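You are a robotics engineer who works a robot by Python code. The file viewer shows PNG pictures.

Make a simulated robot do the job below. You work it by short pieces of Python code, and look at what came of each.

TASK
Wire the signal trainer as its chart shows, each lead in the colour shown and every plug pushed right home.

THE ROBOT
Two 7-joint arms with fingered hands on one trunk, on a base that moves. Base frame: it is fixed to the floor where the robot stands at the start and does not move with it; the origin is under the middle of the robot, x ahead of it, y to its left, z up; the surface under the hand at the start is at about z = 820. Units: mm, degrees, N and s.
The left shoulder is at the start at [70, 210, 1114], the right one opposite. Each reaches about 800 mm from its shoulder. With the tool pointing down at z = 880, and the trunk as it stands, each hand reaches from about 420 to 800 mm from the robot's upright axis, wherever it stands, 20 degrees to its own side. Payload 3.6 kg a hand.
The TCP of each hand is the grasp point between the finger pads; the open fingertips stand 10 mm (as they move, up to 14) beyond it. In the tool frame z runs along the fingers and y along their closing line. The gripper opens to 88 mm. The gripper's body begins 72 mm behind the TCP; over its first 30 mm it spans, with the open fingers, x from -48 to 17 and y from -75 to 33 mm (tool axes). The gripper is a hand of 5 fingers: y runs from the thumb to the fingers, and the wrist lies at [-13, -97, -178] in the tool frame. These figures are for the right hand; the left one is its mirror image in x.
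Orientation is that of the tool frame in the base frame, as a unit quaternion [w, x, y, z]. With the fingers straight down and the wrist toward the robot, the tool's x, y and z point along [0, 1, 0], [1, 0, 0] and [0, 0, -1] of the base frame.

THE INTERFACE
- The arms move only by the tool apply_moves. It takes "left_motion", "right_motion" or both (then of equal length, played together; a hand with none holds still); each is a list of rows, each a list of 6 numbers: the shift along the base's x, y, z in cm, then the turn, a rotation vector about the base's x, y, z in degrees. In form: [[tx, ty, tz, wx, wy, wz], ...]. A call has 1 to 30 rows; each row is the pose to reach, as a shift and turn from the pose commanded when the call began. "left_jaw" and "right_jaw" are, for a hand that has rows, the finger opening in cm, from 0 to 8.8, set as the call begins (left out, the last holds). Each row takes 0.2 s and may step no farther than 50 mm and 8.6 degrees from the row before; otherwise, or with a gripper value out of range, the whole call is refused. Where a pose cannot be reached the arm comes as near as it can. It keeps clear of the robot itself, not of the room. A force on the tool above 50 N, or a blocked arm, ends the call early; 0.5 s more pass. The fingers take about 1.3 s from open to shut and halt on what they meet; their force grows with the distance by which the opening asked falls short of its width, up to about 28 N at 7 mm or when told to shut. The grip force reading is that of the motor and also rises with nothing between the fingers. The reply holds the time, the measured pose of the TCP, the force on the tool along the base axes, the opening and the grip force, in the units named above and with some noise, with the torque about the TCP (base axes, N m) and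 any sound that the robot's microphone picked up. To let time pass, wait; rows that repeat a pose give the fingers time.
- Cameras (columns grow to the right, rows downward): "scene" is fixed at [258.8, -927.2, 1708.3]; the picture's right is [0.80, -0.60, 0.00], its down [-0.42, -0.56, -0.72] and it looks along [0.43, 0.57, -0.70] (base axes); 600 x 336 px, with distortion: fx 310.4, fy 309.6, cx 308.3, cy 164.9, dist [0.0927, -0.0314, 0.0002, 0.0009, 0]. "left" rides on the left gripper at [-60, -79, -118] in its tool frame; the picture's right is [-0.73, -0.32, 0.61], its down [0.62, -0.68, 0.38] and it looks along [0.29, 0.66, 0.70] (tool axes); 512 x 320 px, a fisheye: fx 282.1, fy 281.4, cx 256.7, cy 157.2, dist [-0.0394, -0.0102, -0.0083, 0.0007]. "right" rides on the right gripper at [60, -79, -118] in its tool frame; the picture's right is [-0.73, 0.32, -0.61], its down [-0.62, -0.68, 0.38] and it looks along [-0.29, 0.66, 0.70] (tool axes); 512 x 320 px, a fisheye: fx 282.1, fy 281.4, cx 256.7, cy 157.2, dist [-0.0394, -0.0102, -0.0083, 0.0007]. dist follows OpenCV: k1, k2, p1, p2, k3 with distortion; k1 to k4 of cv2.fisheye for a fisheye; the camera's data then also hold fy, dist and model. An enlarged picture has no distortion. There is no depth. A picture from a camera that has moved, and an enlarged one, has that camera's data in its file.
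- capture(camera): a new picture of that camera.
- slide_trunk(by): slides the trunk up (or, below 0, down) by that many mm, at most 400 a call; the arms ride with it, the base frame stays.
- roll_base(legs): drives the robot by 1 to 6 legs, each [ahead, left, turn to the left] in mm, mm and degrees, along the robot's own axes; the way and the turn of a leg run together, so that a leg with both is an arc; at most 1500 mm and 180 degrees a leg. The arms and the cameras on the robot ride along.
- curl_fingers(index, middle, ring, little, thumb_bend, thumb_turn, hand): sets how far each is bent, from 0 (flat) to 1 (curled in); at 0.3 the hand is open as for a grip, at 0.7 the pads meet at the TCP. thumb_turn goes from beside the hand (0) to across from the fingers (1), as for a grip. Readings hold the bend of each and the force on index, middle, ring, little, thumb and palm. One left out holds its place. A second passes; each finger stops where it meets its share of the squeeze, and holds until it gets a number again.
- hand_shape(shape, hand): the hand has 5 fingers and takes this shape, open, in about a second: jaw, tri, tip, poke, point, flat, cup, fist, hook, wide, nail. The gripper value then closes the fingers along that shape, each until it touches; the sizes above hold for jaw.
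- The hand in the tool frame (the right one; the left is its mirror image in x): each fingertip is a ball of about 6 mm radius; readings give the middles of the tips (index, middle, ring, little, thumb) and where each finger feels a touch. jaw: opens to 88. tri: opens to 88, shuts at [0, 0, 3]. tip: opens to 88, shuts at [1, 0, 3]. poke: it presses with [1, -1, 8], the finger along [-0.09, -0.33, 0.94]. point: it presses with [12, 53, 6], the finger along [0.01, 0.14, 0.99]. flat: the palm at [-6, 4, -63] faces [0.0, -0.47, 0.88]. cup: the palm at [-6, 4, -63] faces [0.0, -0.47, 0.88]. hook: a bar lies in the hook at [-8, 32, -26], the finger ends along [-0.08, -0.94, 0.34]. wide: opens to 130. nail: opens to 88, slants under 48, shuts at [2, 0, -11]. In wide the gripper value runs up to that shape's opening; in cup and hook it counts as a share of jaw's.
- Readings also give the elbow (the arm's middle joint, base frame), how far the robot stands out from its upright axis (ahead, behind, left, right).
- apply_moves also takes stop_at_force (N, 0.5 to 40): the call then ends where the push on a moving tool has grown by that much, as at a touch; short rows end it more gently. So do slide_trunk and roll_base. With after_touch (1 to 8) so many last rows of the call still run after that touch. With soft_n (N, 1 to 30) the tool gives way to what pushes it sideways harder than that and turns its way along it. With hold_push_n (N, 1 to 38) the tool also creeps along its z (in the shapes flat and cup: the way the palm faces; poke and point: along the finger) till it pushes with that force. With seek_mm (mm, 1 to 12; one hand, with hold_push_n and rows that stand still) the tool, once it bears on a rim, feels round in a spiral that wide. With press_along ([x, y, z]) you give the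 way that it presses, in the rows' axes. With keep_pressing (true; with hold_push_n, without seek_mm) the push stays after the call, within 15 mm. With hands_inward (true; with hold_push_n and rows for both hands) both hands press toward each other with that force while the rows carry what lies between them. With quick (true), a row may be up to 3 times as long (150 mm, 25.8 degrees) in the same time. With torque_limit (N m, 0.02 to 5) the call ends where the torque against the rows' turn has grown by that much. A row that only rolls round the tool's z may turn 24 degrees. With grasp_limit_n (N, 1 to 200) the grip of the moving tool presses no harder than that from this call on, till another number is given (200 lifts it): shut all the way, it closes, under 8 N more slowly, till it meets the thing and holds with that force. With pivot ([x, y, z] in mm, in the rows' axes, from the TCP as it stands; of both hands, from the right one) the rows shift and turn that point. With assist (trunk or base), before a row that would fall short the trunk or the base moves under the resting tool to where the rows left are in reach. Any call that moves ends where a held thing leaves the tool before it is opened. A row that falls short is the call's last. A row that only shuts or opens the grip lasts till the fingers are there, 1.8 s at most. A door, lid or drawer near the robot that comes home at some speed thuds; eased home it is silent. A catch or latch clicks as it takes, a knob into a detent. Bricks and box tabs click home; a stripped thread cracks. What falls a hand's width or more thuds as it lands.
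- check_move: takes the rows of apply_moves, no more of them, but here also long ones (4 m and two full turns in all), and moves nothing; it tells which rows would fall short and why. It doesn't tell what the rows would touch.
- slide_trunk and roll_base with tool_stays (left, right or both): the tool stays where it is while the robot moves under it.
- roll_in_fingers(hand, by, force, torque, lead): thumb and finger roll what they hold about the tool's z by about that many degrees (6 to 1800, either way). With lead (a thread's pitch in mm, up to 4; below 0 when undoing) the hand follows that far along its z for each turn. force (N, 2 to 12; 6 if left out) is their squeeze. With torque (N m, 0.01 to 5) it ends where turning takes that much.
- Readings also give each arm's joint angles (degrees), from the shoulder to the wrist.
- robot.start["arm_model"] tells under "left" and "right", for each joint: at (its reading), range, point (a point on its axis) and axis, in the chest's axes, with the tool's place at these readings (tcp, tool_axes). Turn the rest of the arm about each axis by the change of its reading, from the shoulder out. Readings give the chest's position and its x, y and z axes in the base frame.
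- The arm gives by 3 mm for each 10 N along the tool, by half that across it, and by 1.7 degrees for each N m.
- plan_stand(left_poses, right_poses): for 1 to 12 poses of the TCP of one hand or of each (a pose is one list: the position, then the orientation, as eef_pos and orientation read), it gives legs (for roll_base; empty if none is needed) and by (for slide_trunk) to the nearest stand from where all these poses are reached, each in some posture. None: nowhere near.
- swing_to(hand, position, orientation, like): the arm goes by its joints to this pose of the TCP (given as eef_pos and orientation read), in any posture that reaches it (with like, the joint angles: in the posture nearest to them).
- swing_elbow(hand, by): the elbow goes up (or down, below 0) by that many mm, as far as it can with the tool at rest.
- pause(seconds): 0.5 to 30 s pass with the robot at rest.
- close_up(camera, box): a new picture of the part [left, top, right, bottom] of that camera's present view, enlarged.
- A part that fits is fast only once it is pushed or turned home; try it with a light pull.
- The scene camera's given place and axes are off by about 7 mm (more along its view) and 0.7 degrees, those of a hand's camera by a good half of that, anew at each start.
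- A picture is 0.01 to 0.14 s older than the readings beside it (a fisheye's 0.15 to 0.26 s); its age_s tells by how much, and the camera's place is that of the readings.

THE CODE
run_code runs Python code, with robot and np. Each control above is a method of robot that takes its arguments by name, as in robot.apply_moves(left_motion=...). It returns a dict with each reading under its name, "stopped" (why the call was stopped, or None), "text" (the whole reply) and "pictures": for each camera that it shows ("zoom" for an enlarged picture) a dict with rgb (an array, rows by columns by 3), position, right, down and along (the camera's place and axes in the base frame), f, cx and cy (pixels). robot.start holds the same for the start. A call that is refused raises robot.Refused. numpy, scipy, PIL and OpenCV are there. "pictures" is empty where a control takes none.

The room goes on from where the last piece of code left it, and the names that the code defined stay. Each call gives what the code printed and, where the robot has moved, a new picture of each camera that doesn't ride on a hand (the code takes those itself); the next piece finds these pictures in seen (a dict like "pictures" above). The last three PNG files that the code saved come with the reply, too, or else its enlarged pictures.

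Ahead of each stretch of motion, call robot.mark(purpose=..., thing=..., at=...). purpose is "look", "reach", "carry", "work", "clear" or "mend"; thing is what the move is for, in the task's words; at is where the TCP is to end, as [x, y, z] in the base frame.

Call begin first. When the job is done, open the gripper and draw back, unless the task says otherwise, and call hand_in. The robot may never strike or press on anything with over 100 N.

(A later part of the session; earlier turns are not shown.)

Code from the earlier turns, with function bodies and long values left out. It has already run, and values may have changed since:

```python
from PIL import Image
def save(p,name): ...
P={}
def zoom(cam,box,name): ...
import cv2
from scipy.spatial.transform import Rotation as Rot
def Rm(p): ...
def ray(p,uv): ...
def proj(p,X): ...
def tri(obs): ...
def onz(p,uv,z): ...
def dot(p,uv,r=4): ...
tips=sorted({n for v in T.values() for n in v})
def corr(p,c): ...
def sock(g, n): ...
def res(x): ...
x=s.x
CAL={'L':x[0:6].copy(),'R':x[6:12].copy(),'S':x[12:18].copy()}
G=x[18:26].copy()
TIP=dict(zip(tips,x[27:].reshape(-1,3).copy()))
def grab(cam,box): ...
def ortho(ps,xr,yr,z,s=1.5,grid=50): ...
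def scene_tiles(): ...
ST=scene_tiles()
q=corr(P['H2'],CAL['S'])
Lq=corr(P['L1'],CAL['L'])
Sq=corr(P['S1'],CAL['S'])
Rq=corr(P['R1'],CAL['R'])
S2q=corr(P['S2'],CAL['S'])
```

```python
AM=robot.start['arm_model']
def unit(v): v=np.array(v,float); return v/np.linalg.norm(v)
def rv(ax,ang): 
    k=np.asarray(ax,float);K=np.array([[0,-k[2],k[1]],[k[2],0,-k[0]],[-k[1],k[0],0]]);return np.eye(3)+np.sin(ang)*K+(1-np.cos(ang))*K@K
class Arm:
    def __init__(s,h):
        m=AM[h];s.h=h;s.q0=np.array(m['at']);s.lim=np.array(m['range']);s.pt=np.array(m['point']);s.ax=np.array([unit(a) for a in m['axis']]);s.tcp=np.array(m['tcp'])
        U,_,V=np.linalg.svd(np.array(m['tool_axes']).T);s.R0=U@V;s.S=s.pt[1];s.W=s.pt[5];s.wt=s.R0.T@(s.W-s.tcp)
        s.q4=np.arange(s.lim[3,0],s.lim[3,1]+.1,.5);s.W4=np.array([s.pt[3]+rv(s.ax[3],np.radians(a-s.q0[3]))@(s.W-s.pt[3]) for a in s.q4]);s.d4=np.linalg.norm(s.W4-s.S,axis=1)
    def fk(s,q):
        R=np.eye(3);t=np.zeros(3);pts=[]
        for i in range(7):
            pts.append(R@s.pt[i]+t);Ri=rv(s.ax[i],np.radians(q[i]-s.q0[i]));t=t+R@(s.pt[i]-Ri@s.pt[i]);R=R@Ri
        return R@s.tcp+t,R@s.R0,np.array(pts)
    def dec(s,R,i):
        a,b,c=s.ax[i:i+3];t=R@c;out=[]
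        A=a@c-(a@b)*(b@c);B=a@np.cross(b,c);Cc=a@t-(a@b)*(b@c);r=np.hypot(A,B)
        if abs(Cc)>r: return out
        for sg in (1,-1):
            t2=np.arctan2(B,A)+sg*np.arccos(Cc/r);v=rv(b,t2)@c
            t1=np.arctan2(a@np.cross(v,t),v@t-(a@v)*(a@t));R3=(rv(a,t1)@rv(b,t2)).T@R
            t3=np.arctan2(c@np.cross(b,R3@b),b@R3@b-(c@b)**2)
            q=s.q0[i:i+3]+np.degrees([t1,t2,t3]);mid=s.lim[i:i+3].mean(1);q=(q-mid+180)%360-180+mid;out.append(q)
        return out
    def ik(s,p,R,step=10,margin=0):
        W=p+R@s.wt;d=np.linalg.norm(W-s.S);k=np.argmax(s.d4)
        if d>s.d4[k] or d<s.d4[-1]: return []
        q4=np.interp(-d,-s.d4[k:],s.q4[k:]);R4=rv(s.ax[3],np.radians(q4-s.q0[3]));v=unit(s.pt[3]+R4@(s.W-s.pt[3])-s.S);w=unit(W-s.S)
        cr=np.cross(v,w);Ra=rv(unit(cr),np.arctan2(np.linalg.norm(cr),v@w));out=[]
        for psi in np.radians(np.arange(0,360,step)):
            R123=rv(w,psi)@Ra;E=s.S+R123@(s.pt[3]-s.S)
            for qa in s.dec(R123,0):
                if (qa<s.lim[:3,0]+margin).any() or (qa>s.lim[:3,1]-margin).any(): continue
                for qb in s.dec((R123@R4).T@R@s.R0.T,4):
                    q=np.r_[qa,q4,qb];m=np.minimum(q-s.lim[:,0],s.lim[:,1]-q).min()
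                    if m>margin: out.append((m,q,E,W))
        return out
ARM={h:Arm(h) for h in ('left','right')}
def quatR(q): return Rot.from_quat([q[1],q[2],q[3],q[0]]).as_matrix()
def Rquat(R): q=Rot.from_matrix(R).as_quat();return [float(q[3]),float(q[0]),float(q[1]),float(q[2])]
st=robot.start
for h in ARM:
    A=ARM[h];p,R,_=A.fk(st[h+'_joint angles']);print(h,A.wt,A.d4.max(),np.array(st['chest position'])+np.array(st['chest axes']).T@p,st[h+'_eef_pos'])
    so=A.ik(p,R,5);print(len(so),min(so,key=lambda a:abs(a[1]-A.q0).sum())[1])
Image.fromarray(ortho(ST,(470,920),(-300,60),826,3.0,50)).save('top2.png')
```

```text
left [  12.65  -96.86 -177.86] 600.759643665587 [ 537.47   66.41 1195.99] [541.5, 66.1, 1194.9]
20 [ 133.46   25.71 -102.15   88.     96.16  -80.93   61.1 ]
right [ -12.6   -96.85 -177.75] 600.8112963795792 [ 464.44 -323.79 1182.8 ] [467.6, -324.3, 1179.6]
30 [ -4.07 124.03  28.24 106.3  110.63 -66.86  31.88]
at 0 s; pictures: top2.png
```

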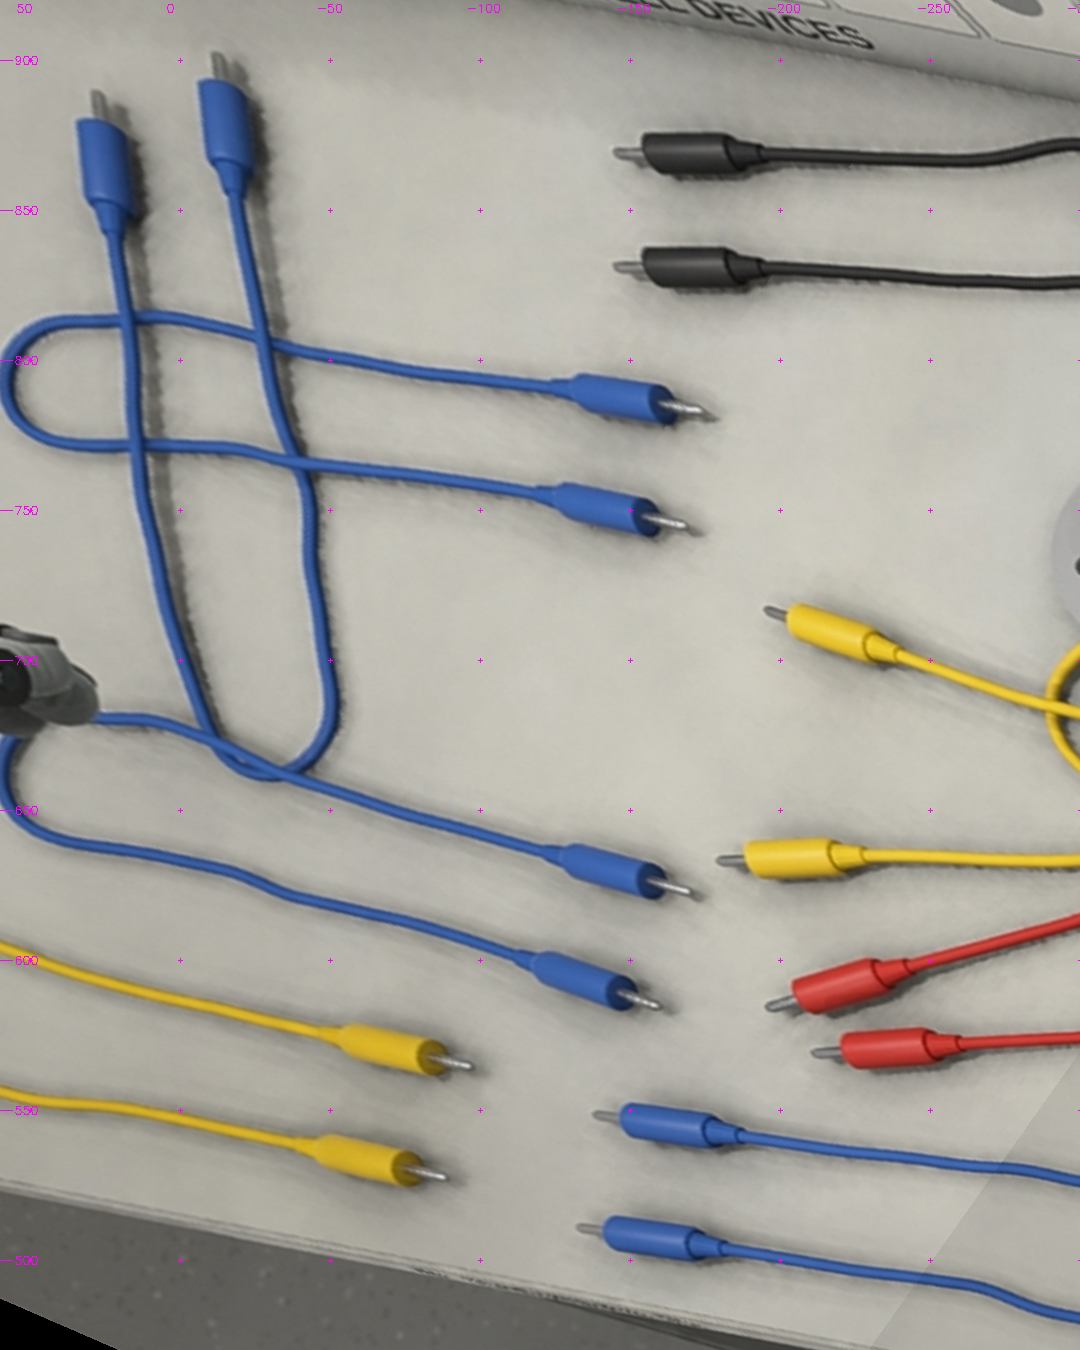

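```python
YAW={'Y1a':-102,'Y1b':-103,'B1a':-108,'B1b':-106,'B2a':7,'B2b':8,'B3a':-101,'B3b':-100,'B4a':82,'B4b':82,'Ka':89,'Kb':89,'Ra':93,'Rb':106,'Y2a':90,'Y2b':70,'Y3a':-117,'Y3b':-114,'Y4a':-98,'Y4b':-98}
TIP['Y4a']=np.array([733.,-809,827]);TIP['Y4b']=np.array([771.,-815,827])
def dirv(yaw): return np.array([np.cos(np.radians(yaw)),np.sin(np.radians(yaw)),0])
def toolR(h,p,a,roll=0):
    p=unit(p);D=np.array([0,0,-1.]);D=unit(D-p*(D@p));sg=1 if h=='right' else -1
    D=rv(p,np.radians(roll)*sg)@D;a=np.radians(a)
    xt=sg*(np.cos(a)*p-np.sin(a)*D);zt=np.sin(a)*p+np.cos(a)*D
    return np.array([xt,np.cross(zt,xt),zt]).T
NRM=dirv(G[2]);UU=np.array([NRM[1],-NRM[0],0])
print(toolR('right',[1,0,0],35,35)@ARM['right'].wt,toolR('left',[1,0,0],35,35)@ARM['left'].wt)
def stance(d,s_,z,yaw=None):
    yaw=G[2] if yaw is None else yaw
    c=np.array([G[0],G[1],0])+NRM*d+UU*s_;c[2]=z;return c,rv([0,0,1],np.radians(yaw))
def best(h,pos,R,stc,step=15):
    c,Rc=stc;so=ARM[h].ik(Rc.T@(pos-c),Rc.T@R,step);sg=1 if h=='left' else -1
    so=[a for a in so if a[2][2]+c[2]>930 and sg*a[2][1]>150]
    return max(so,key=lambda a:a[0]) if so else None
def mg(*a):
    b=best(*a);return int(b[0]) if b else -1
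for d in (-780,-730):
  for z in (1114,1214,1314):
    stc=stance(d,0,z);print('---',d,z)
    for h in ('left','right'):
        print(h,'pick',{n:mg(h,TIP[n]-dirv(YAW[n])*30,toolR(h,dirv(YAW[n]),35),stc) for n in YAW if n[-1]=='a'})
        for roll in (0,25):
            print(h,roll,[mg(h,sock(G,'B%d'%i)-NRM*16,toolR(h,NRM,35,roll),stc) for i in range(10)],[mg(h,sock(G,'T%d'%i)-NRM*16,toolR(h,NRM,35,roll),stc) for i in range(10)])
```

```text
[-112.27   -0.04  168.9 ] [-112.38    0.06  168.96]
--- -780 1114
left pick {'Y1a': 6, 'B1a': 25, 'B2a': 0, 'B3a': 47, 'B4a': -1, 'Ka': -1, 'Ra': -1, 'Y2a': -1, 'Y3a': -1, 'Y4a': -1}
left 0 [16, -1, -1, -1, -1, -1, -1, -1, -1, -1] [9, 7, -1, -1, -1, -1, -1, -1, -1, -1]
left 25 [23, 21, 15, -1, -1, -1, -1, -1, -1, -1] [17, 17, 14, -1, -1, -1, -1, -1, -1, -1]
right pick {'Y1a': -1, 'B1a': -1, 'B2a': -1, 'B3a': -1, 'B4a': 6, 'Ka': 35, 'Ra': 25, 'Y2a': 36, 'Y3a': -1, 'Y4a': -1}
right 0 [-1, -1, -1, -1, -1, -1, -1, -1, -1, 16] [-1, -1, -1, -1, -1, -1, -1, -1, 7, 8]
right 25 [-1, -1, -1, -1, -1, -1, -1, 16, 23, 24] [-1, -1, -1, -1, -1, -1, -1, 13, 16, 17]
--- -780 1214
left pick {'Y1a': 21, 'B1a': 38, 'B2a': -1, 'B3a': 48, 'B4a': -1, 'Ka': -1, 'Ra': -1, 'Y2a': -1, 'Y3a': -1, 'Y4a': -1}
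left 0 [-1, -1, -1, -1, -1, -1, -1, -1, -1, -1] [15, -1, -1, -1, -1, -1, -1, -1, -1, -1]
left 25 [-1, -1, -1, -1, -1, -1, -1, -1, -1, -1] [22, 20, 18, -1, -1, -1, -1, -1, -1, -1]
right pick {'Y1a': -1, 'B1a': -1, 'B2a': -1, 'B3a': -1, 'B4a': 20, 'Ka': -1, 'Ra': 38, 'Y2a': 49, 'Y3a': -1, 'Y4a': -1}
right 0 [-1, -1, -1, -1, -1, -1, -1, -1, -1, -1] [-1, -1, -1, -1, -1, -1, -1, -1, -1, 14]
right 25 [-1, -1, -1, -1, -1, -1, -1, -1, -1, -1] [-1, -1, -1, -1, -1, -1, -1, 19, 22, 24]
--- -780 1314
left pick {'Y1a': 40, 'B1a': 53, 'B2a': -1, 'B3a': 36, 'B4a': -1, 'Ka': -1, 'Ra': -1, 'Y2a': -1, 'Y3a': -1, 'Y4a': -1}
left 0 [-1, -1, -1, -1, -1, -1, -1, -1, -1, -1] [-1, -1, -1, -1, -1, -1, -1, -1, -1, -1]
left 25 [-1, -1, -1, -1, -1, -1, -1, -1, -1, -1] [-1, -1, -1, -1, -1, -1, -1, -1, -1, -1]
right pick {'Y1a': -1, 'B1a': -1, 'B2a': -1, 'B3a': -1, 'B4a': 40, 'Ka': -1, 'Ra': 58, 'Y2a': 57, 'Y3a': -1, 'Y4a': -1}
right 0 [-1, -1, -1, -1, -1, -1, -1, -1, -1, -1] [-1, -1, -1, -1, -1, -1, -1, -1, -1, -1]
right 25 [-1, -1, -1, -1, -1, -1, -1, -1, -1, -1] [-1, -1, -1, -1, -1, -1, -1, -1, -1, -1]
--- -730 1114
left pick {'Y1a': -1, 'B1a': 15, 'B2a': -1, 'B3a': 41, 'B4a': -1, 'Ka': -1, 'Ra': -1, 'Y2a': -1, 'Y3a': -1, 'Y4a': -1}
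left 0 [10, 10, 7, -1, -1, -1, -1, -1, -1, -1] [8, 5, 2, -1, -1, -1, -1, -1, -1, -1]
left 25 [23, 21, 19, 17, 15, -1, -1, -1, -1, -1] [15, 13, 12, 13, 13, -1, -1, -1, -1, -1]
right pick {'Y1a': -1, 'B1a': -1, 'B2a': -1, 'B3a': -1, 'B4a': -1, 'Ka': 46, 'Ra': 15, 'Y2a': 25, 'Y3a': -1, 'Y4a': -1}
right 0 [-1, -1, -1, -1, -1, -1, -1, 7, 7, 7] [-1, -1, -1, -1, -1, -1, -1, 3, 3, 4]
right 25 [-1, -1, -1, -1, -1, 17, 20, 20, 20, 21] [-1, -1, -1, -1, -1, 12, 15, 16, 16, 16]
--- -730 1214
left pick {'Y1a': 14, 'B1a': 29, 'B2a': 3, 'B3a': 51, 'B4a': -1, 'Ka': -1, 'Ra': -1, 'Y2a': -1, 'Y3a': -1, 'Y4a': -1}
left 0 [14, 14, -1, -1, -1, -1, -1, -1, -1, -1] [10, 9, 6, -1, -1, -1, -1, -1, -1, -1]
left 25 [28, 27, 25, 22, -1, -1, -1, -1, -1, -1] [22, 20, 18, 16, 14, -1, -1, -1, -1, -1]
right pick {'Y1a': -1, 'B1a': -1, 'B2a': -1, 'B3a': -1, 'B4a': 13, 'Ka': 38, 'Ra': 29, 'Y2a': 38, 'Y3a': -1, 'Y4a': -1}
right 0 [-1, -1, -1, -1, -1, -1, -1, -1, 14, 16] [-1, -1, -1, -1, -1, -1, -1, 7, 7, 7]
right 25 [-1, -1, -1, -1, -1, -1, 22, 25, 27, 29] [-1, -1, -1, -1, -1, 17, 19, 19, 20, 20]
--- -730 1314
left pick {'Y1a': 34, 'B1a': 48, 'B2a': -1, 'B3a': 45, 'B4a': -1, 'Ka': -1, 'Ra': -1, 'Y2a': -1, 'Y3a': -1, 'Y4a': -1}
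left 0 [-1, -1, -1, -1, -1, -1, -1, -1, -1, -1] [13, 13, 9, -1, -1, -1, -1, -1, -1, -1]
left 25 [15, -1, -1, -1, -1, -1, -1, -1, -1, -1] [27, 26, 24, 22, -1, -1, -1, -1, -1, -1]
right pick {'Y1a': -1, 'B1a': -1, 'B2a': -1, 'B3a': -1, 'B4a': 34, 'Ka': -1, 'Ra': 48, 'Y2a': 57, 'Y3a': -1, 'Y4a': -1}
right 0 [-1, -1, -1, -1, -1, -1, -1, -1, -1, -1] [-1, -1, -1, -1, -1, -1, -1, 9, 14, 14]
right 25 [-1, -1, -1, -1, -1, -1, -1, -1, -1, 14] [-1, -1, -1, -1, -1, -1, 23, 25, 26, 28]
at 0 s; pictures: none, as the robot has not moved
```

```python
robot.mark(purpose='reach',thing='lead plug',at=[467.6,-324.3,1179.6])
r=robot.hand_shape(shape='tip',hand='right');print(r['text'])
zoom('scene',[195,90,275,160],'H1')
p=robot.capture(camera='right')['pictures']['right'];Image.fromarray(p['rgb']).resize((1024,640),Image.LANCZOS).save('right.png')
```

```text
time: 0.9
left_eef_pos: [541.2, 66.2, 1195.3]
left_orientation: [-0.001, 0.707, 0.707, 0.0]
left_contact_force: [0.5, 1.4, -0.4]
left_moment: [0.03, -0.03, 0.0]
left_width: 87.7
left_finger_force: 0.1
left_shape: jaw
left_bend: [0.3, 0.3, 0.3, 0.3, 0.3, 0.97]
left_finger forces: [0.1, 0.0, 0.0, 0.0, 0.0, 0.0]
left_fingertips: [[-5.4, 48.6, 1.3], [8.4, 50.2, 2.5], [22.8, 50.1, -0.3], [36.5, 47.9, -15.9], [0.6, -50.3, 1.9]]
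left_joint angles: [133.5, 25.7, -102.1, 87.9, 96.2, -81.0, 61.0]
left_elbow: [284.5, 318.1, 1309.5]
right_eef_pos: [467.2, -324.1, 1179.8]
right_orientation: [-0.002, 0.707, 0.707, 0.001]
right_contact_force: [0.3, 0.5, 0.6]
right_moment: [-0.02, -0.01, -0.01]
right_width: 88.2
right_finger_force: 0.1
right_shape: tip
right_bend: [0.31, 0.9, 0.92, 0.92, 0.33, 0.97]
right_finger forces: [0.1, 0.0, 0.0, 0.1, 0.1, 0.1]
right_fingertips: [[0.0, 49.2, 2.1], [-7.9, -2.9, -35.3], [-21.2, -6.9, -42.2], [-30.7, -7.1, -46.7], [-0.4, -49.9, 1.2]]
right_joint angles: [-4.1, 124.0, 28.3, 106.3, 110.7, -67.0, 31.9]
right_elbow: [106.6, -456.3, 1295.3]
trunk travel left (down, up): [-650.0, 290.0]
robot x, y, heading: [-5.4, 1.1, 0.0]
stands out: [605.0, 267.0, 387.0, 536.0]
chest position: [2.4, -1.4, 1114.8]
chest axes: [[1.0, 0.0, -0.0023], [0.0, 1.0, 0.0009], [0.0023, -0.0009, 1.0]]
H1 (332, 600, 3) {'position': array([ 258.8, -927.2, 1708.3]), 'right': array([ 0.8, -0.6,  0. ]), 'down': array([-0.42, -0.56, -0.72]), 'along': array([ 0.43,  0.57, -0.7 ]), 'f': 1475.7, 'cx': 645.1, 'cy': 354.9, 'age_s': 0.088}
at 1 s; pictures: scene, H1.png, right.png
```

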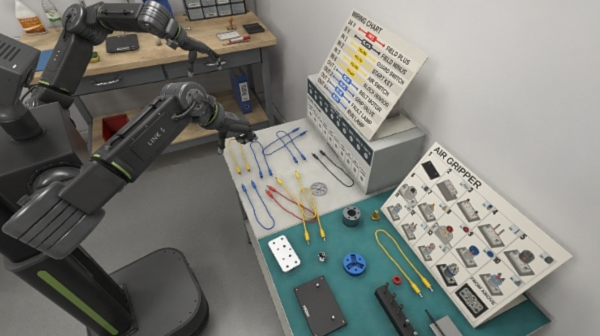

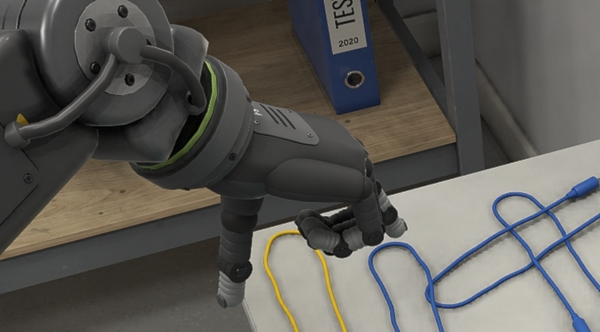

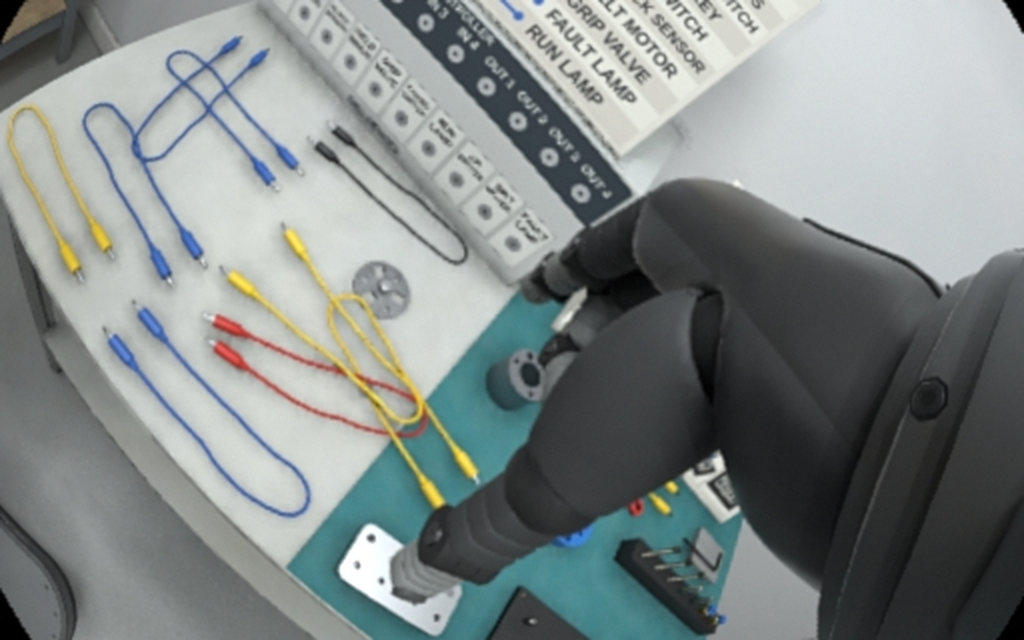

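```python
cur=r
p=zoom('scene',[222,120,267,150],'H1');q=corr(p,CAL['S'])
Rt=quatR(cur['right_orientation']);pt=np.array(cur['right_eef_pos'])
im=cv2.resize(p['rgb'],None,fx=2,fy=2,interpolation=cv2.INTER_CUBIC);im=np.clip(im.astype(float)*1.5,0,255).astype(np.uint8)
for t in cur['right_fingertips']:
    uv=proj(q,pt+Rt@t)[0]*2;cv2.circle(im,tuple(int(a) for a in uv),3,(255,0,0),-1)
for y in range(-20,61,10):
    for z in range(-60,11,10):
        uv=proj(q,pt+Rt@[-23,y,z])[0]*2;cv2.circle(im,tuple(int(a) for a in uv),2 if (y and z) else 3,(0,255,0) if (y and z) else (255,255,0),-1)
Image.fromarray(im).save('H1.png')
print(Rt.T@ray(q,(300,166))[1])
```

```text
H1 (332, 600, 3) {'position': array([ 258.8, -927.2, 1708.3]), 'right': array([ 0.8, -0.6,  0. ]), 'down': array([-0.42, -0.56, -0.72]), 'along': array([ 0.43,  0.57, -0.7 ]), 'f': 3431.5, 'cx': 1001.6, 'cy': 496.0, 'age_s': 0.088}
[0.73 0.28 0.62]
at 1 s; pictures: H1.png
```

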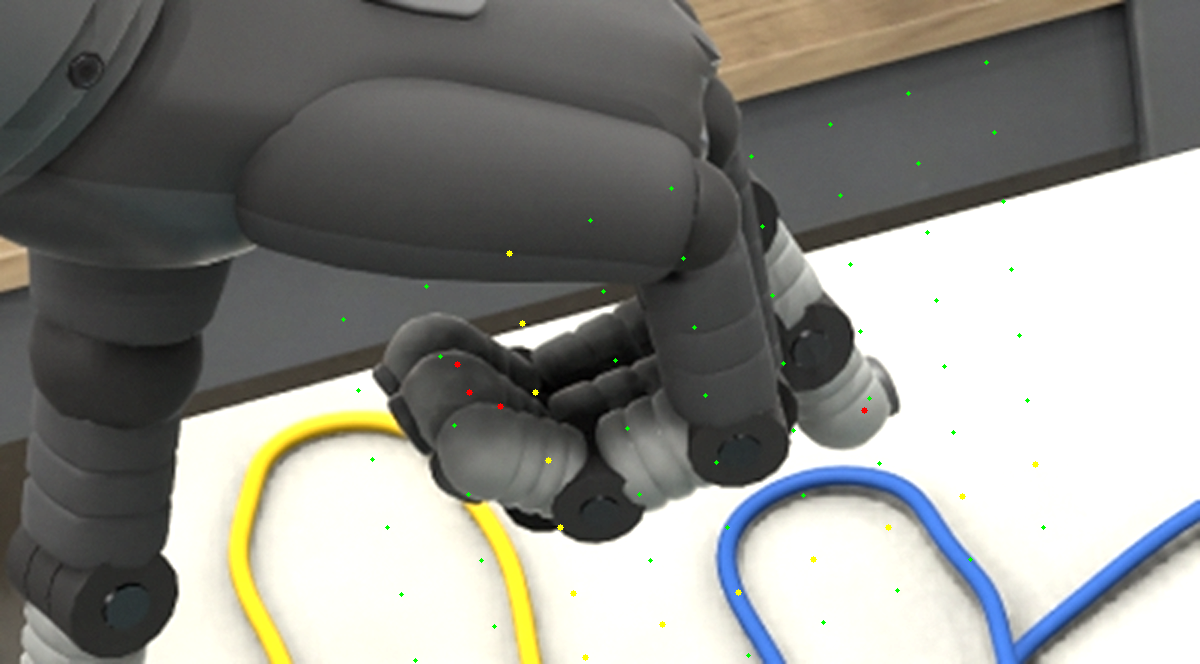

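```python
def PW(d,s_,z=826): c=np.array([G[0],G[1],0])+NRM*d+UU*s_;c[2]=z;return c
def PD(X): v=np.asarray(X)-[G[0],G[1],0];return np.array([v@NRM,v@UU,X[2]])
print({n:tuple(PD(TIP[n]-dirv(YAW[n])*30)[:2].round(0).astype(int).tolist()) for n in YAW})
offs=list(range(-200,451,50));print(offs)
for d in (-700,-670):
  for z in (1164,1239,1314):
    stc=stance(d,0,z)
    for roll in (0,15,30):
        print(d,z,roll,'B',[mg('right',PW(-16,o,875),toolR('right',NRM,40,roll),stc) for o in offs],'T',[mg('right',PW(-16,o,989),toolR('right',NRM,40,roll),stc) for o in offs])
print('pick, right hand, by pin yaw rel. panel')
for z in (1239,1314):
  stc=stance(-690,0,z)
  for yaw in (-30,0,45,90,135,180,210):
    print(z,yaw,*[[mg('right',PW(dd,o,826),toolR('right',dirv(G[2]+yaw),40),stc,20) for o in (-150,0,150,300)] for dd in (-380,-280,-180,-80)])
```

```text
{'Y1a': (-394, -55), 'Y1b': (-355, -54), 'B1a': (-321, 4), 'B1b': (-283, 7), 'B2a': (-91, -196), 'B2b': (-71, -160), 'B3a': (-166, -18), 'B3b': (-128, -20), 'B4a': (-401, 53), 'B4b': (-363, 51), 'Ka': (-81, 5), 'Kb': (-44, -2), 'Ra': (-323, 118), 'Rb': (-305, 98), 'Y2a': (-268, 75), 'Y2b': (-193, 74), 'Y3a': (-270, 337), 'Y3b': (-219, 347), 'Y4a': (-58, 614), 'Y4b': (-19, 613)}
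[-200, -150, -100, -50, 0, 50, 100, 150, 200, 250, 300, 350, 400, 450]
-700 1164 0 B [-1, -1, -1, -1, -1, -1, 7, 7, 7, 7, 13, 16, 19, 23] T [-1, -1, -1, -1, -1, -1, 4, 3, 3, 6, 8, 12, 16, 18]
-700 1164 15 B [-1, -1, -1, -1, -1, 12, 13, 15, 17, 20, 22, 24, 28, 33] T [-1, -1, -1, -1, -1, 9, 11, 13, 14, 14, 14, 14, 17, 20]
-700 1164 30 B [-1, -1, -1, -1, 19, 19, 19, 20, 22, 24, 27, 29, 31, 36] T [-1, -1, -1, -1, 16, 16, 15, 16, 17, 19, 21, 22, 24, 25]
-700 1239 0 B [-1, -1, -1, -1, -1, -1, 6, 11, 13, 15, 18, 21, 24, 30] T [-1, -1, -1, -1, -1, -1, 5, 5, 5, 6, 9, 13, 17, 22]
-700 1239 15 B [-1, -1, -1, -1, -1, 15, 16, 17, 19, 22, 26, 28, 29, 32] T [-1, -1, -1, -1, -1, 11, 12, 14, 16, 18, 18, 20, 23, 27]
-700 1239 30 B [-1, -1, -1, -1, 18, 23, 24, 25, 26, 28, 32, 36, 42, 41] T [-1, -1, -1, -1, 17, 17, 17, 18, 20, 22, 24, 27, 29, 31]
-700 1314 0 B [-1, -1, -1, -1, -1, -1, -1, -1, 19, 22, 26, 29, 30, 13] T [-1, -1, -1, -1, -1, -1, 9, 9, 9, 10, 13, 17, 22, 27]
-700 1314 15 B [-1, -1, -1, -1, -1, -1, 17, 23, 24, 23, 27, 31, 33, 15] T [-1, -1, -1, -1, -1, 13, 14, 16, 18, 21, 24, 27, 31, 35]
-700 1314 30 B [-1, -1, -1, -1, -1, 18, 28, 34, 33, 33, 35, 39, 28, -1] T [-1, -1, -1, -1, 18, 21, 21, 21, 24, 26, 29, 31, 36, 42]
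-670 1164 0 B [-1, -1, -1, -1, -1, -1, 5, 5, 4, 5, 8, 11, 16, 22] T [-1, -1, -1, -1, -1, -1, 3, 2, 1, 4, 7, 10, 11, 12]
-670 1164 15 B [-1, -1, -1, -1, 2, 10, 11, 13, 15, 17, 18, 19, 22, 27] T [-1, -1, -1, -1, -1, 9, 10, 12, 12, 11, 10, 12, 16, 19]
-670 1164 30 B [-1, -1, -1, 8, 17, 17, 16, 18, 20, 23, 25, 28, 31, 33] T [-1, -1, -1, 10, 15, 14, 13, 15, 16, 18, 20, 22, 24, 25]
-670 1239 0 B [-1, -1, -1, -1, -1, -1, 7, 8, 9, 12, 16, 20, 24, 27] T [-1, -1, -1, -1, -1, -1, 4, 4, 3, 4, 7, 11, 15, 20]
-670 1239 15 B [-1, -1, -1, -1, -1, 12, 13, 15, 17, 20, 23, 25, 25, 27] T [-1, -1, -1, -1, 1, 10, 11, 13, 15, 14, 14, 15, 19, 23]
-670 1239 30 B [-1, -1, -1, -1, 20, 20, 21, 21, 23, 26, 30, 32, 37, 45] T [-1, -1, -1, 13, 16, 16, 15, 17, 19, 21, 24, 26, 28, 30]
-670 1314 0 B [-1, -1, -1, -1, -1, -1, -1, 12, 16, 19, 22, 25, 31, 36] T [-1, -1, -1, -1, -1, -1, 7, 7, 6, 6, 12, 15, 18, 23]
-670 1314 15 B [-1, -1, -1, -1, -1, 14, 17, 18, 21, 20, 24, 27, 31, 37] T [-1, -1, -1, -1, -1, 11, 12, 14, 16, 18, 21, 24, 28, 31]
-670 1314 30 B [-1, -1, -1, -1, -1, 25, 28, 30, 28, 28, 29, 32, 39, 36] T [-1, -1, -1, 10, 18, 18, 18, 19, 22, 24, 27, 30, 33, 37]
pick, right hand, by pin yaw rel. panel
1239 -30 [-1, -1, -1, -1] [-1, -1, -1, -1] [-1, -1, -1, -1] [-1, -1, -1, 3]
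1239 0 [-1, -1, -1, 14] [-1, -1, 2, 12] [-1, -1, -1, 12] [-1, -1, 6, 18]
1239 45 [-1, 23, 12, 16] [-1, 17, 22, 26] [-1, 21, 26, 41] [-1, 23, 32, 47]
1239 90 [28, 19, 18, 32] [31, 32, 31, 45] [32, 51, 50, 48] [19, 45, 58, 39]
1239 135 [42, 34, 36, 33] [36, 51, 32, 24] [22, 36, 32, 4] [-1, -1, -1, -1]
1239 180 [25, 32, 18, 7] [-1, 17, 10, -1] [-1, -1, -1, -1] [-1, -1, -1, -1]
1239 210 [-1, 14, 10, 4] [-1, -1, -1, -1] [-1, -1, -1, -1] [-1, -1, -1, -1]
1314 -30 [-1, -1, -1, -1] [-1, -1, -1, -1] [-1, -1, -1, 2] [-1, -1, -1, -1]
1314 0 [-1, -1, 14, 22] [-1, -1, 4, 21] [-1, -1, 10, 19] [-1, -1, 14, 26]
1314 45 [-1, 28, 29, 32] [-1, 22, 38, 41] [-1, 25, 36, 52] [-1, 26, 42, 54]
1314 90 [35, 35, 34, 48] [33, 48, 47, 60] [25, 49, 63, 52] [-1, 34, 41, -1]
1314 135 [37, 49, 39, 33] [29, 46, 40, 20] [-1, 32, 22, -1] [-1, -1, -1, -1]
1314 180 [-1, 26, 22, 8] [-1, 4, 3, -1] [-1, -1, -1, -1] [-1, -1, -1, -1]
1314 210 [-1, 9, 11, 0] [-1, -1, -1, -1] [-1, -1, -1, -1] [-1, -1, -1, -1]
at 1 s; pictures: none, as the robot has not moved
```

```python
import time
A_=40
def pickpose(h,n): return TIP[n]-dirv(YAW[n])*30,toolR(h,dirv(YAW[n]),A_)
out=[]
for d in (-700,-660):
 for s_ in (200,260,320):
  for yaw in (0,-15,12):
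   for z in (1240,1290):
    stc=stance(d,s_,z,G[2]+yaw)
    m=[mg('left',*pickpose('left',n),stc,20) for n in ('B2a','B3a','B1b','Y1b','Y3b')]+[mg('left',sock(G,n)-NRM*16,toolR('left',NRM,A_,35),stc,20) for n in ('B9','B8','B4','B0','T8')]
    out.append((min(m[:2]+m[5:7]),sum(m),d,s_,yaw,z,m))
for o in sorted(out,reverse=True)[:16]:print(o)
```

```text
(29, 366, -700, 320, 0, 1290, [29, 44, 60, 53, 50, 31, 33, 43, -1, 24])
(28, 340, -660, 320, 0, 1290, [32, 43, 54, 45, 54, 28, 29, 34, -1, 22])
(27, 319, -700, 320, 0, 1240, [27, 41, 51, 33, 52, 27, 29, 39, -1, 21])
(26, 328, -700, 320, -15, 1290, [34, 51, 50, 35, 50, 27, 26, 34, -1, 22])
(25, 362, -700, 260, -15, 1290, [28, 55, 48, 43, 54, 25, 27, 29, 34, 19])
(24, 333, -700, 320, -15, 1240, [32, 55, 47, 37, 40, 24, 26, 37, 17, 18])
(24, 306, -660, 320, 0, 1240, [25, 40, 44, 22, 44, 24, 26, 37, 25, 19])
(23, 355, -700, 200, -15, 1290, [24, 61, 41, 38, 50, 23, 25, 26, 51, 16])
(23, 353, -660, 260, 0, 1290, [23, 55, 47, 44, 45, 26, 27, 30, 36, 20])
(23, 315, -660, 320, 12, 1240, [26, 41, 43, 48, 44, 23, 30, 39, -1, 22])
(22, 352, -660, 260, -15, 1290, [26, 60, 43, 38, 47, 22, 24, 22, 53, 17])
(22, 327, -700, 260, 0, 1290, [28, 45, 53, 49, 41, 22, 31, 37, -1, 22])
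(22, 322, -660, 320, -15, 1290, [31, 53, 47, 25, 43, 24, 22, 27, 30, 20])
(21, 330, -660, 320, -15, 1240, [29, 56, 42, 32, 33, 21, 24, 31, 45, 17])
(21, 329, -660, 260, 0, 1240, [21, 49, 37, 34, 48, 22, 24, 34, 43, 17])
(21, 326, -700, 260, -15, 1240, [25, 47, 33, 37, 44, 21, 23, 33, 48, 15])
at 1 s; pictures: none, as the robot has not moved
```

```python
from scipy.spatial.transform import Slerp
from scipy.ndimage import gaussian_filter1d
CMD={}
def upd(r):
    global cur
    if 'left_eef_pos' in r: cur=r
    return r
def pose(h): return np.array(cur[h+'_eef_pos'],float),quatR(cur[h+'_orientation'])
def chest(): return np.array(cur['chest position']),np.array(cur['chest axes']).T
def ang(Ra,Rb): return np.degrees(Rot.from_matrix(Rb@Ra.T).magnitude())
def path(start,wps,v=38,w=7.0,n=None,blend=18,ease=True):
    ps=[start[0]]+[np.array(a[0],float) for a in wps];Rs=[start[1]]+[a[1] for a in wps]
    dur=np.array([max(np.linalg.norm(ps[i+1]-ps[i])/v,ang(Rs[i],Rs[i+1])/w,1e-3) for i in range(len(wps))]);tk=np.r_[0,np.cumsum(dur)]
    tt=np.linspace(0,tk[-1],600);pp=np.array([np.interp(tt,tk,np.array(ps)[:,k]) for k in range(3)]).T
    qq=Slerp(tk,Rot.from_matrix(np.array(Rs)))(tt).as_quat()
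    for i in range(1,len(qq)):
        if qq[i]@qq[i-1]<0: qq[i]*=-1
    if len(wps)>1 and blend:
        sg=min(blend/v/(tt[1]),60);m=int(4*sg)+1
        def sm(a): 
            b=np.r_[2*a[0]-a[m:0:-1],a,2*a[-1]-a[-2:-m-2:-1]];return gaussian_filter1d(b,sg,axis=0)[m:-m]
        pp=sm(pp);qq=sm(qq)
    if n is None: n=max(1,int(np.ceil(tk[-1]+(1.5 if ease and tk[-1]>1 else 0))))
    wt=np.ones(n)
    if ease and n>=3: wt[0]=.55;wt[-1]=.35;wt[-2]=.75
    u=np.cumsum(wt)/wt.sum()*599;out=[]
    for k in u:
        i=min(int(k),598);f=k-i;out.append((pp[i]*(1-f)+pp[i+1]*f,Rot.from_quat(qq[i]*(1-f)+qq[i+1]*f).as_matrix()))
    return out
def rows_of(start,ps): return [[*((p-start[0])/10).tolist(),*np.degrees(Rot.from_matrix(R@start[1].T).as_rotvec()).tolist()] for p,R in ps]
def start_of(h): return CMD.get(h) or pose(h)
def margins(h,ps,stc=None): return [mg(h,p,R,stc or chest(),20) for p,R in ps]
def chk(h,ps):
    r=robot.check_move(**{h+'_motion':rows_of(start_of(h),ps)});return r['text']
def brief(r,hs=('left','right')):
    s='t %.1f stopped=%s'%(r['time'],r['stopped'])
    for h in hs: s+='\n %s pos %s F %s M %s w %s grip %s q %s'%(h,r[h+'_eef_pos'],r[h+'_contact_force'],r[h+'_moment'],r[h+'_width'],r[h+'_finger_force'],r[h+'_joint angles'])
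    known=set(robot.start.keys())
    for l in r['text'].split('\n'):
        k=l.split(':')[0]
        if k not in known and l.strip(): s+='\n >'+l
    print(s)
def play(paths,jaw=None,quiet=False,**kw):
    n=max(len(v) for v in paths.values());paths={h:v+[v[-1]]*(n-len(v)) for h,v in paths.items()}
    k=int(np.ceil(n/30));sz=int(np.ceil(n/k))
    for i in range(0,n,sz):
        a={h+'_motion':rows_of(start_of(h),v[i:i+sz]) for h,v in paths.items()}
        if i==0 and jaw: a.update({h+'_jaw':j/10 for h,j in jaw.items()})
        r=upd(robot.apply_moves(**a,**kw))
        for h,v in paths.items():
            tgt=v[min(i+sz,n)-1];e=np.linalg.norm(pose(h)[0]-tgt[0]);ea=ang(pose(h)[1],tgt[1])
            if r['stopped'] or 'hold_push_n' in kw or e>6 or ea>3:
                CMD.pop(h,None)
                if not quiet: print('resync',h,round(e,1),round(ea,1))
            else: CMD[h]=tgt
        if r['stopped']: break
    if not quiet: brief(r,list(paths))
    return r
def go(h,wps,jaw=None,v=38,w=7.0,n=None,blend=18,ease=True,**kw):
    return play({h:path(start_of(h),wps,v,w,n,blend,ease)},jaw={h:jaw} if jaw is not None else None,**kw)
c,Rc=chest()
for t in ([330,-200,-300],[300,-250,-280],[280,-300,-280],[340,-280,-260]):
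    b=best('right',c+t,toolR('right',[0,1,0],40),(c+[0,0,0],Rc)) if False else max(ARM['right'].ik(np.array(t,float),toolR('right',[0,1,0],40)),key=lambda a:a[0],default=None)
    print(t,b)
print(robot.check_move(right_motion=rows_of(pose('right'),path(pose('right'),[(np.array([330,-280,1114-260+40.]),toolR('right',[0,1,0],40))])))['text'])
```

```text
[330, -200, -300] (np.float64(5.187305729349106), array([-25.35,  94.88, -23.  , 138.81, -16.57, -16.85, 135.12]), array([  97.9 , -515.9 ,    2.74]), array([ 233.15, -323.9 , -171.93]))
[300, -250, -280] (np.float64(4.549452673308707), array([  63.77,  106.41, -108.73,  139.45, -129.39,    4.93, -117.47]), array([   9.22, -511.32,   18.87]), array([ 203.15, -373.9 , -151.93]))
[280, -300, -280] (np.float64(9.993842731364595), array([  78.66,  117.18, -119.43,  134.01,  124.88,  -15.97,  -16.57]), array([ -50.71, -493.74,    9.61]), array([ 183.15, -423.9 , -151.93]))
[340, -280, -260] (np.float64(11.348831935551914), array([  67.05,  105.4 , -101.85,  132.65,  106.43,  -11.69,   13.15]), array([  15.32, -512.58,   16.21]), array([ 243.15, -403.9 , -131.93]))
every row is in reach
right fingertips at the last pose, as now bent (base frame): [[378.0, -278.0, 894.0], [326.0, -308.0, 917.0], [322.0, -322.0, 914.0], [322.0, -333.0, 911.0], [279.0, -279.0, 894.0]]
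at 1 s; pictures: scene
```

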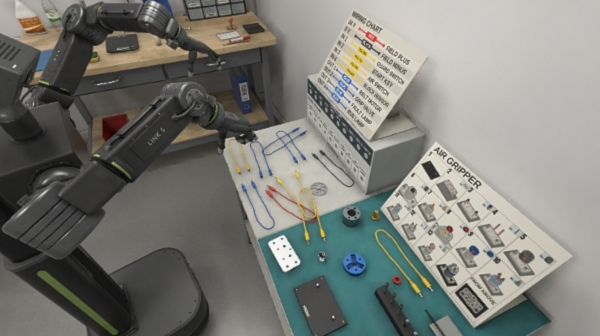

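```python
Rp=toolR('right',[0,1,0],40)
for t in ([390,-230,-320],):
    for a in sorted(ARM['right'].ik(np.array(t,float),Rp,15),key=lambda a:a[2][2]): 
        if a[2][1]<-180: print(round(a[0]),a[1].round(0),a[2].round(0))
print('left hover');stc=stance(-690,270,1280,G[2]-5)
pp,RR=pickpose('left','B2a')
for a in sorted(ARM['left'].ik(stc[1].T@(pp-stc[0]),stc[1].T@RR,15),key=lambda a:a[2][2]): print(round(a[0]),a[1].round(0),a[2].round(0))
print('left B9')
for a in sorted(ARM['left'].ik(stc[1].T@(sock(G,'B9')-NRM*16-stc[0]),stc[1].T@toolR('left',NRM,40,35),15),key=lambda a:a[2][2]): print(round(a[0]),a[1].round(0),a[2].round(0))
```

```text
1 [ -14.   15.   22.  125. -121.   79. -171.] [  24. -297. -292.]
2 [-14.  15.  22. 125.  59. -79.   9.] [  24. -297. -292.]
8 [ -18.   27.   16.  125. -117.   67. -164.] [  10. -355. -265.]
14 [-18.  27.  16. 125.  63. -67.  16.] [  10. -355. -265.]
15 [ -22.   40.   10.  125. -114.   55. -157.] [   8. -409. -227.]
19 [-22.  40.  10. 125.  66. -55.  23.] [   8. -409. -227.]
19 [ -24.   52.    4.  125. -112.   42. -150.] [  18. -454. -180.]
19 [-24.  52.   4. 125.  68. -42.  30.] [  18. -454. -180.]
19 [ -25.   65.   -3.  125. -113.   29. -141.] [  41. -488. -129.]
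19 [-25.  65.  -3. 125.  67. -29.  39.] [  41. -488. -129.]
19 [ -17.   78.  -17.  125. -120.   17. -126.] [  73. -508.  -76.]
19 [-17.  78. -17. 125.  60. -17.  54.] [  73. -508.  -76.]
1 [  76.   85. -118.  125. -163.    8.  -76.] [ 113. -513.  -25.]
19 [  76.   85. -118.  125.   17.   -8.  104.] [ 113. -513.  -25.]
6 [-60. 106.  11. 125. 128.  13.   0.] [ 159. -503.   21.]
10 [-56. 119.   0. 125. 114.  25.  22.] [ 207. -478.   59.]
10 [ -56.  119.    0.  125.  -66.  -25. -158.] [ 207. -478.   59.]
8 [-58. 132.  -6. 125. 112.  37.  32.] [ 253. -440.   85.]
8 [ -58.  132.   -6.  125.  -68.  -37. -148.] [ 253. -440.   85.]
2 [-60. 145. -12. 125. 113.  50.  39.] [ 295. -392.   98.]
2 [ -60.  145.  -12.  125.  -67.  -50. -141.] [ 295. -392.   98.]
left hover
27 [ 24.   8.  23.  58. 130.  54. -58.] [ 217.  265. -264.]
27 [ 24.   8.  23.  58. -50. -54. 122.] [ 217.  265. -264.]
22 [ 22.  15.  10.  58. 140.  59. -52.] [ 207.  294. -262.]
22 [ 22.  15.  10.  58. -40. -59. 128.] [ 207.  294. -262.]
25 [ 28.   2.  36.  58. 120.  48. -64.] [ 232.  238. -259.]
25 [ 28.   2.  36.  58. -60. -48. 116.] [ 232.  238. -259.]
15 [ 22.  22.  -3.  58. 149.  63. -45.] [ 202.  324. -253.]
18 [ 22.  22.  -3.  58. -31. -63. 135.] [ 202.  324. -253.]
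20 [ 33.  -3.  49.  58. 111.  41. -68.] [ 250.  216. -248.]
20 [ 33.  -3.  49.  58. -69. -41. 112.] [ 250.  216. -248.]
5 [ 23.  29. -17.  58. 159.  67. -38.] [ 202.  351. -239.]
14 [ 23.  29. -17.  58. -21. -67. 142.] [ 202.  351. -239.]
16 [ 39.  -7.  63.  58. 100.  34. -71.] [ 270.  198. -232.]
16 [ 39.  -7.  63.  58. -80. -34. 109.] [ 270.  198. -232.]
12 [ 27.  35. -32.  58. -11. -69. 150.] [ 207.  375. -220.]
13 [ 45. -10.  77.  58.  88.  27. -72.] [ 290.  188. -211.]
13 [ 45. -10.  77.  58. -92. -27. 108.] [ 290.  188. -211.]
12 [ 33.  41. -49.  58.  -0. -69. 158.] [ 217.  394. -198.]
13 [ 52. -10.  92.  58.  72.  19. -69.] [ 310.  185. -188.]
13 [  52.  -10.   92.   58. -108.  -19.  111.] [ 310.  185. -188.]
6 [ 41.  44. -68.  58.  10. -69. 166.] [ 232.  406. -173.]
14 [ 59.  -9. 106.  58.  46.  13. -55.] [ 328.  190. -163.]
14 [  59.   -9.  106.   58. -134.  -13.  125.] [ 328.  190. -163.]
4 [  50.   46.  -88.   58. -160.   67.   -6.] [ 249.  411. -148.]
17 [ 66.  -6. 120.  58.  -2.  10. -21.] [ 343.  202. -138.]
14 [  60.   45. -108.   58. -150.   64.    1.] [ 269.  408. -125.]
13 [ 72.  -2. 134.  58. -48.  13.  13.] [ 353.  220. -116.]
5 [  72.   -2.  134.   58.  132.  -13. -167.] [ 353.  220. -116.]
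20 [  69.   42. -127.   58. -140.   59.    8.] [ 290.  397. -104.]
3 [  75.   37. -144.   58. -131.   54.   14.] [310. 380. -88.]
3 [  75.   37. -144.   58.   49.  -54. -166.] [310. 380. -88.]
left B9
4 [ 34.  -9. -11.  59. 160.  67. -44.] [ 260.  159. -234.]
14 [ 34.  -9. -11.  59. -20. -67. 136.] [ 260.  159. -234.]
12 [ 36.  -2. -24.  59. -10. -69. 144.] [ 270.  189. -231.]
7 [ 33. -16.   2.  59. 150.  64. -51.] [ 255.  128. -230.]
7 [ 33. -16.   2.  59. -30. -64. 129.] [ 255.  128. -230.]
11 [ 40.   4. -37.  59.   0. -70. 152.] [ 282.  216. -221.]
0 [ 34. -23.  15.  59. 140.  60. -58.] [ 253.   99. -219.]
0 [ 34. -23.  15.  59. -40. -60. 122.] [ 253.   99. -219.]
12 [ 45.   9. -51.  59.  11. -69. 160.] [ 297.  238. -204.]
5 [  51.   13.  -66.   59. -159.   67.  -12.] [ 312.  255. -182.]
4 [ 51.  13. -66.  59.  21. -67. 168.] [ 312.  255. -182.]
15 [  58.   15.  -81.   59. -149.   64.   -5.] [ 328.  264. -156.]
21 [  65.   15.  -96.   59. -140.   60.    2.] [ 343.  265. -128.]
27 [  73.   14. -111.   59. -130.   54.    9.] [ 355.  258. -100.]
1 [  73.   14. -111.   59.   50.  -54. -171.] [ 355.  258. -100.]
22 [  79.   10. -125.   59. -121.   48.   14.] [365. 243. -74.]
6 [  79.   10. -125.   59.   59.  -48. -166.] [365. 243. -74.]
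8 [  84.    6. -139.   59. -111.   41.   19.] [371. 222. -51.]
8 [  84.    6. -139.   59.   69.  -41. -161.] [371. 222. -51.]
at 1 s; pictures: none, as the robot has not moved
```

```python
robot.mark(purpose='reach',thing='blue lead',at=[720,-400,1360])
upd(robot.slide_trunk(by=165));print(cur['chest position'])
c,Rc=chest()
r=upd(robot.swing_to(hand='right',position=(c+Rc@[390,-230,-310]).tolist(),orientation=Rquat(Rc@Rp),like=[-22,40,10,125,66,-55,23]));brief(r)
def drive_to(d,s_,yaw):
    x0,y0,h0=cur['robot x, y, heading'];t=PW(d,s_)[:2]-[x0,y0];dh=G[2]+yaw-h0
    # arc: body-frame way that ends at t while turning by dh
    th=np.radians(dh);b=rv([0,0,1],-np.radians(h0))[:2,:2]@t
    V=np.eye(2) if abs(th)<1e-6 else np.array([[np.sin(th),-(1-np.cos(th))],[1-np.cos(th),np.sin(th)]])/th
    l=np.linalg.solve(V,b);CMD.clear()
    r=upd(robot.roll_base(legs=[[float(l[0]),float(l[1]),float(dh)]]));print('leg',l,dh,'->',r['robot x, y, heading'],PD([*r['robot x, y, heading'][:2],0]),r['stopped'],r['chest position']);return r
r=drive_to(-690,270,-4);brief(r)
```

```text
[3.6, -1.5, 1278.8]
t 6.8 stopped=None
 left pos [540.7, 67.1, 1360.0] F [-0.5, -0.2, -0.3] M [-0.01, -0.02, 0.01] w 87.7 grip 0.1 q [133.3, 25.8, -102.1, 88.1, 96.0, -80.9, 61.2]
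 right pos [392.2, -230.5, 968.4] F [-0.2, -0.9, -0.3] M [-0.01, 0.01, 0.01] w 88.2 grip 0.1 q [-21.6, 39.5, 11.4, 126.0, 66.3, -56.2, 23.9]
leg [ 228.   -296.43] -14.93406030779408 -> [192.7, -329.8, -15.2] [-677.54  276.02    0.  ] None [198.2, -334.3, 1279.7]
t 9.7 stopped=None
 left pos [735.0, -410.5, 1358.1] F [0.1, -1.3, 0.3] M [0.04, -0.04, 0.01] w 87.7 grip 0.1 q [133.3, 25.7, -102.1, 88.0, 96.0, -80.9, 61.1]
 right pos [514.2, -657.7, 966.9] F [-0.5, -0.2, -0.4] M [0.03, 0.0, 0.01] w 88.2 grip 0.1 q [-21.6, 39.5, 11.4, 126.0, 66.4, -56.2, 23.9]
at 10 s; pictures: scene
```

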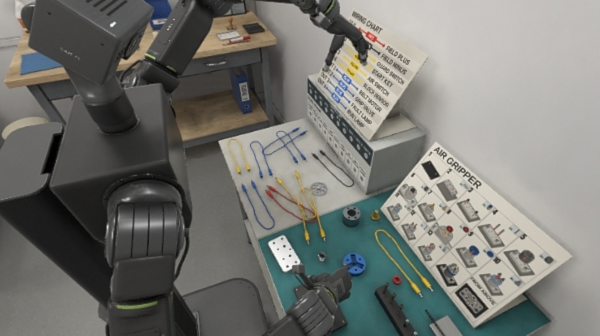

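```python
def cap(h,show=True,name=None,k=2):
    p=robot.capture(camera=h)['pictures'][h]
    if show: Image.fromarray(p['rgb']).resize((int(512*k),int(320*k)),Image.LANCZOS).save((name or h)+'.png')
    return p
pR=cap('right')
pp,RR=pickpose('left','B2a')
ps=path(pose('left'),[(pp+[-60,-30,170],RR),(pp+[0,0,55],RR)])
print(len(ps),margins('left',ps));print(chk('left',ps))
```

```text
22 [14, 16, 16, 15, 12, 8, 5, 6, 7, 8, 6, 5, 4, 4, 3, 3, 9, 10, 11, 15, 20, 23]
left hand would fall short: row 11, 12, 13, 14, 15, 16, 17, 18, 19, 20 (row 11: joint 3, 6 at its end (1 is at the shoulder); short by 10.0 mm and 2.0 degrees; another posture of the arm reaches the last pose; with assist the robot looks for a place from which the rows are in reach)
left fingertips at the last pose, as now bent (base frame): [[856.0, 75.0, 884.0], [846.0, 75.0, 874.0], [833.0, 73.0, 867.0], [813.0, 69.0, 871.0], [864.0, -24.0, 881.0]]
at 10 s; pictures: scene, right.png
```

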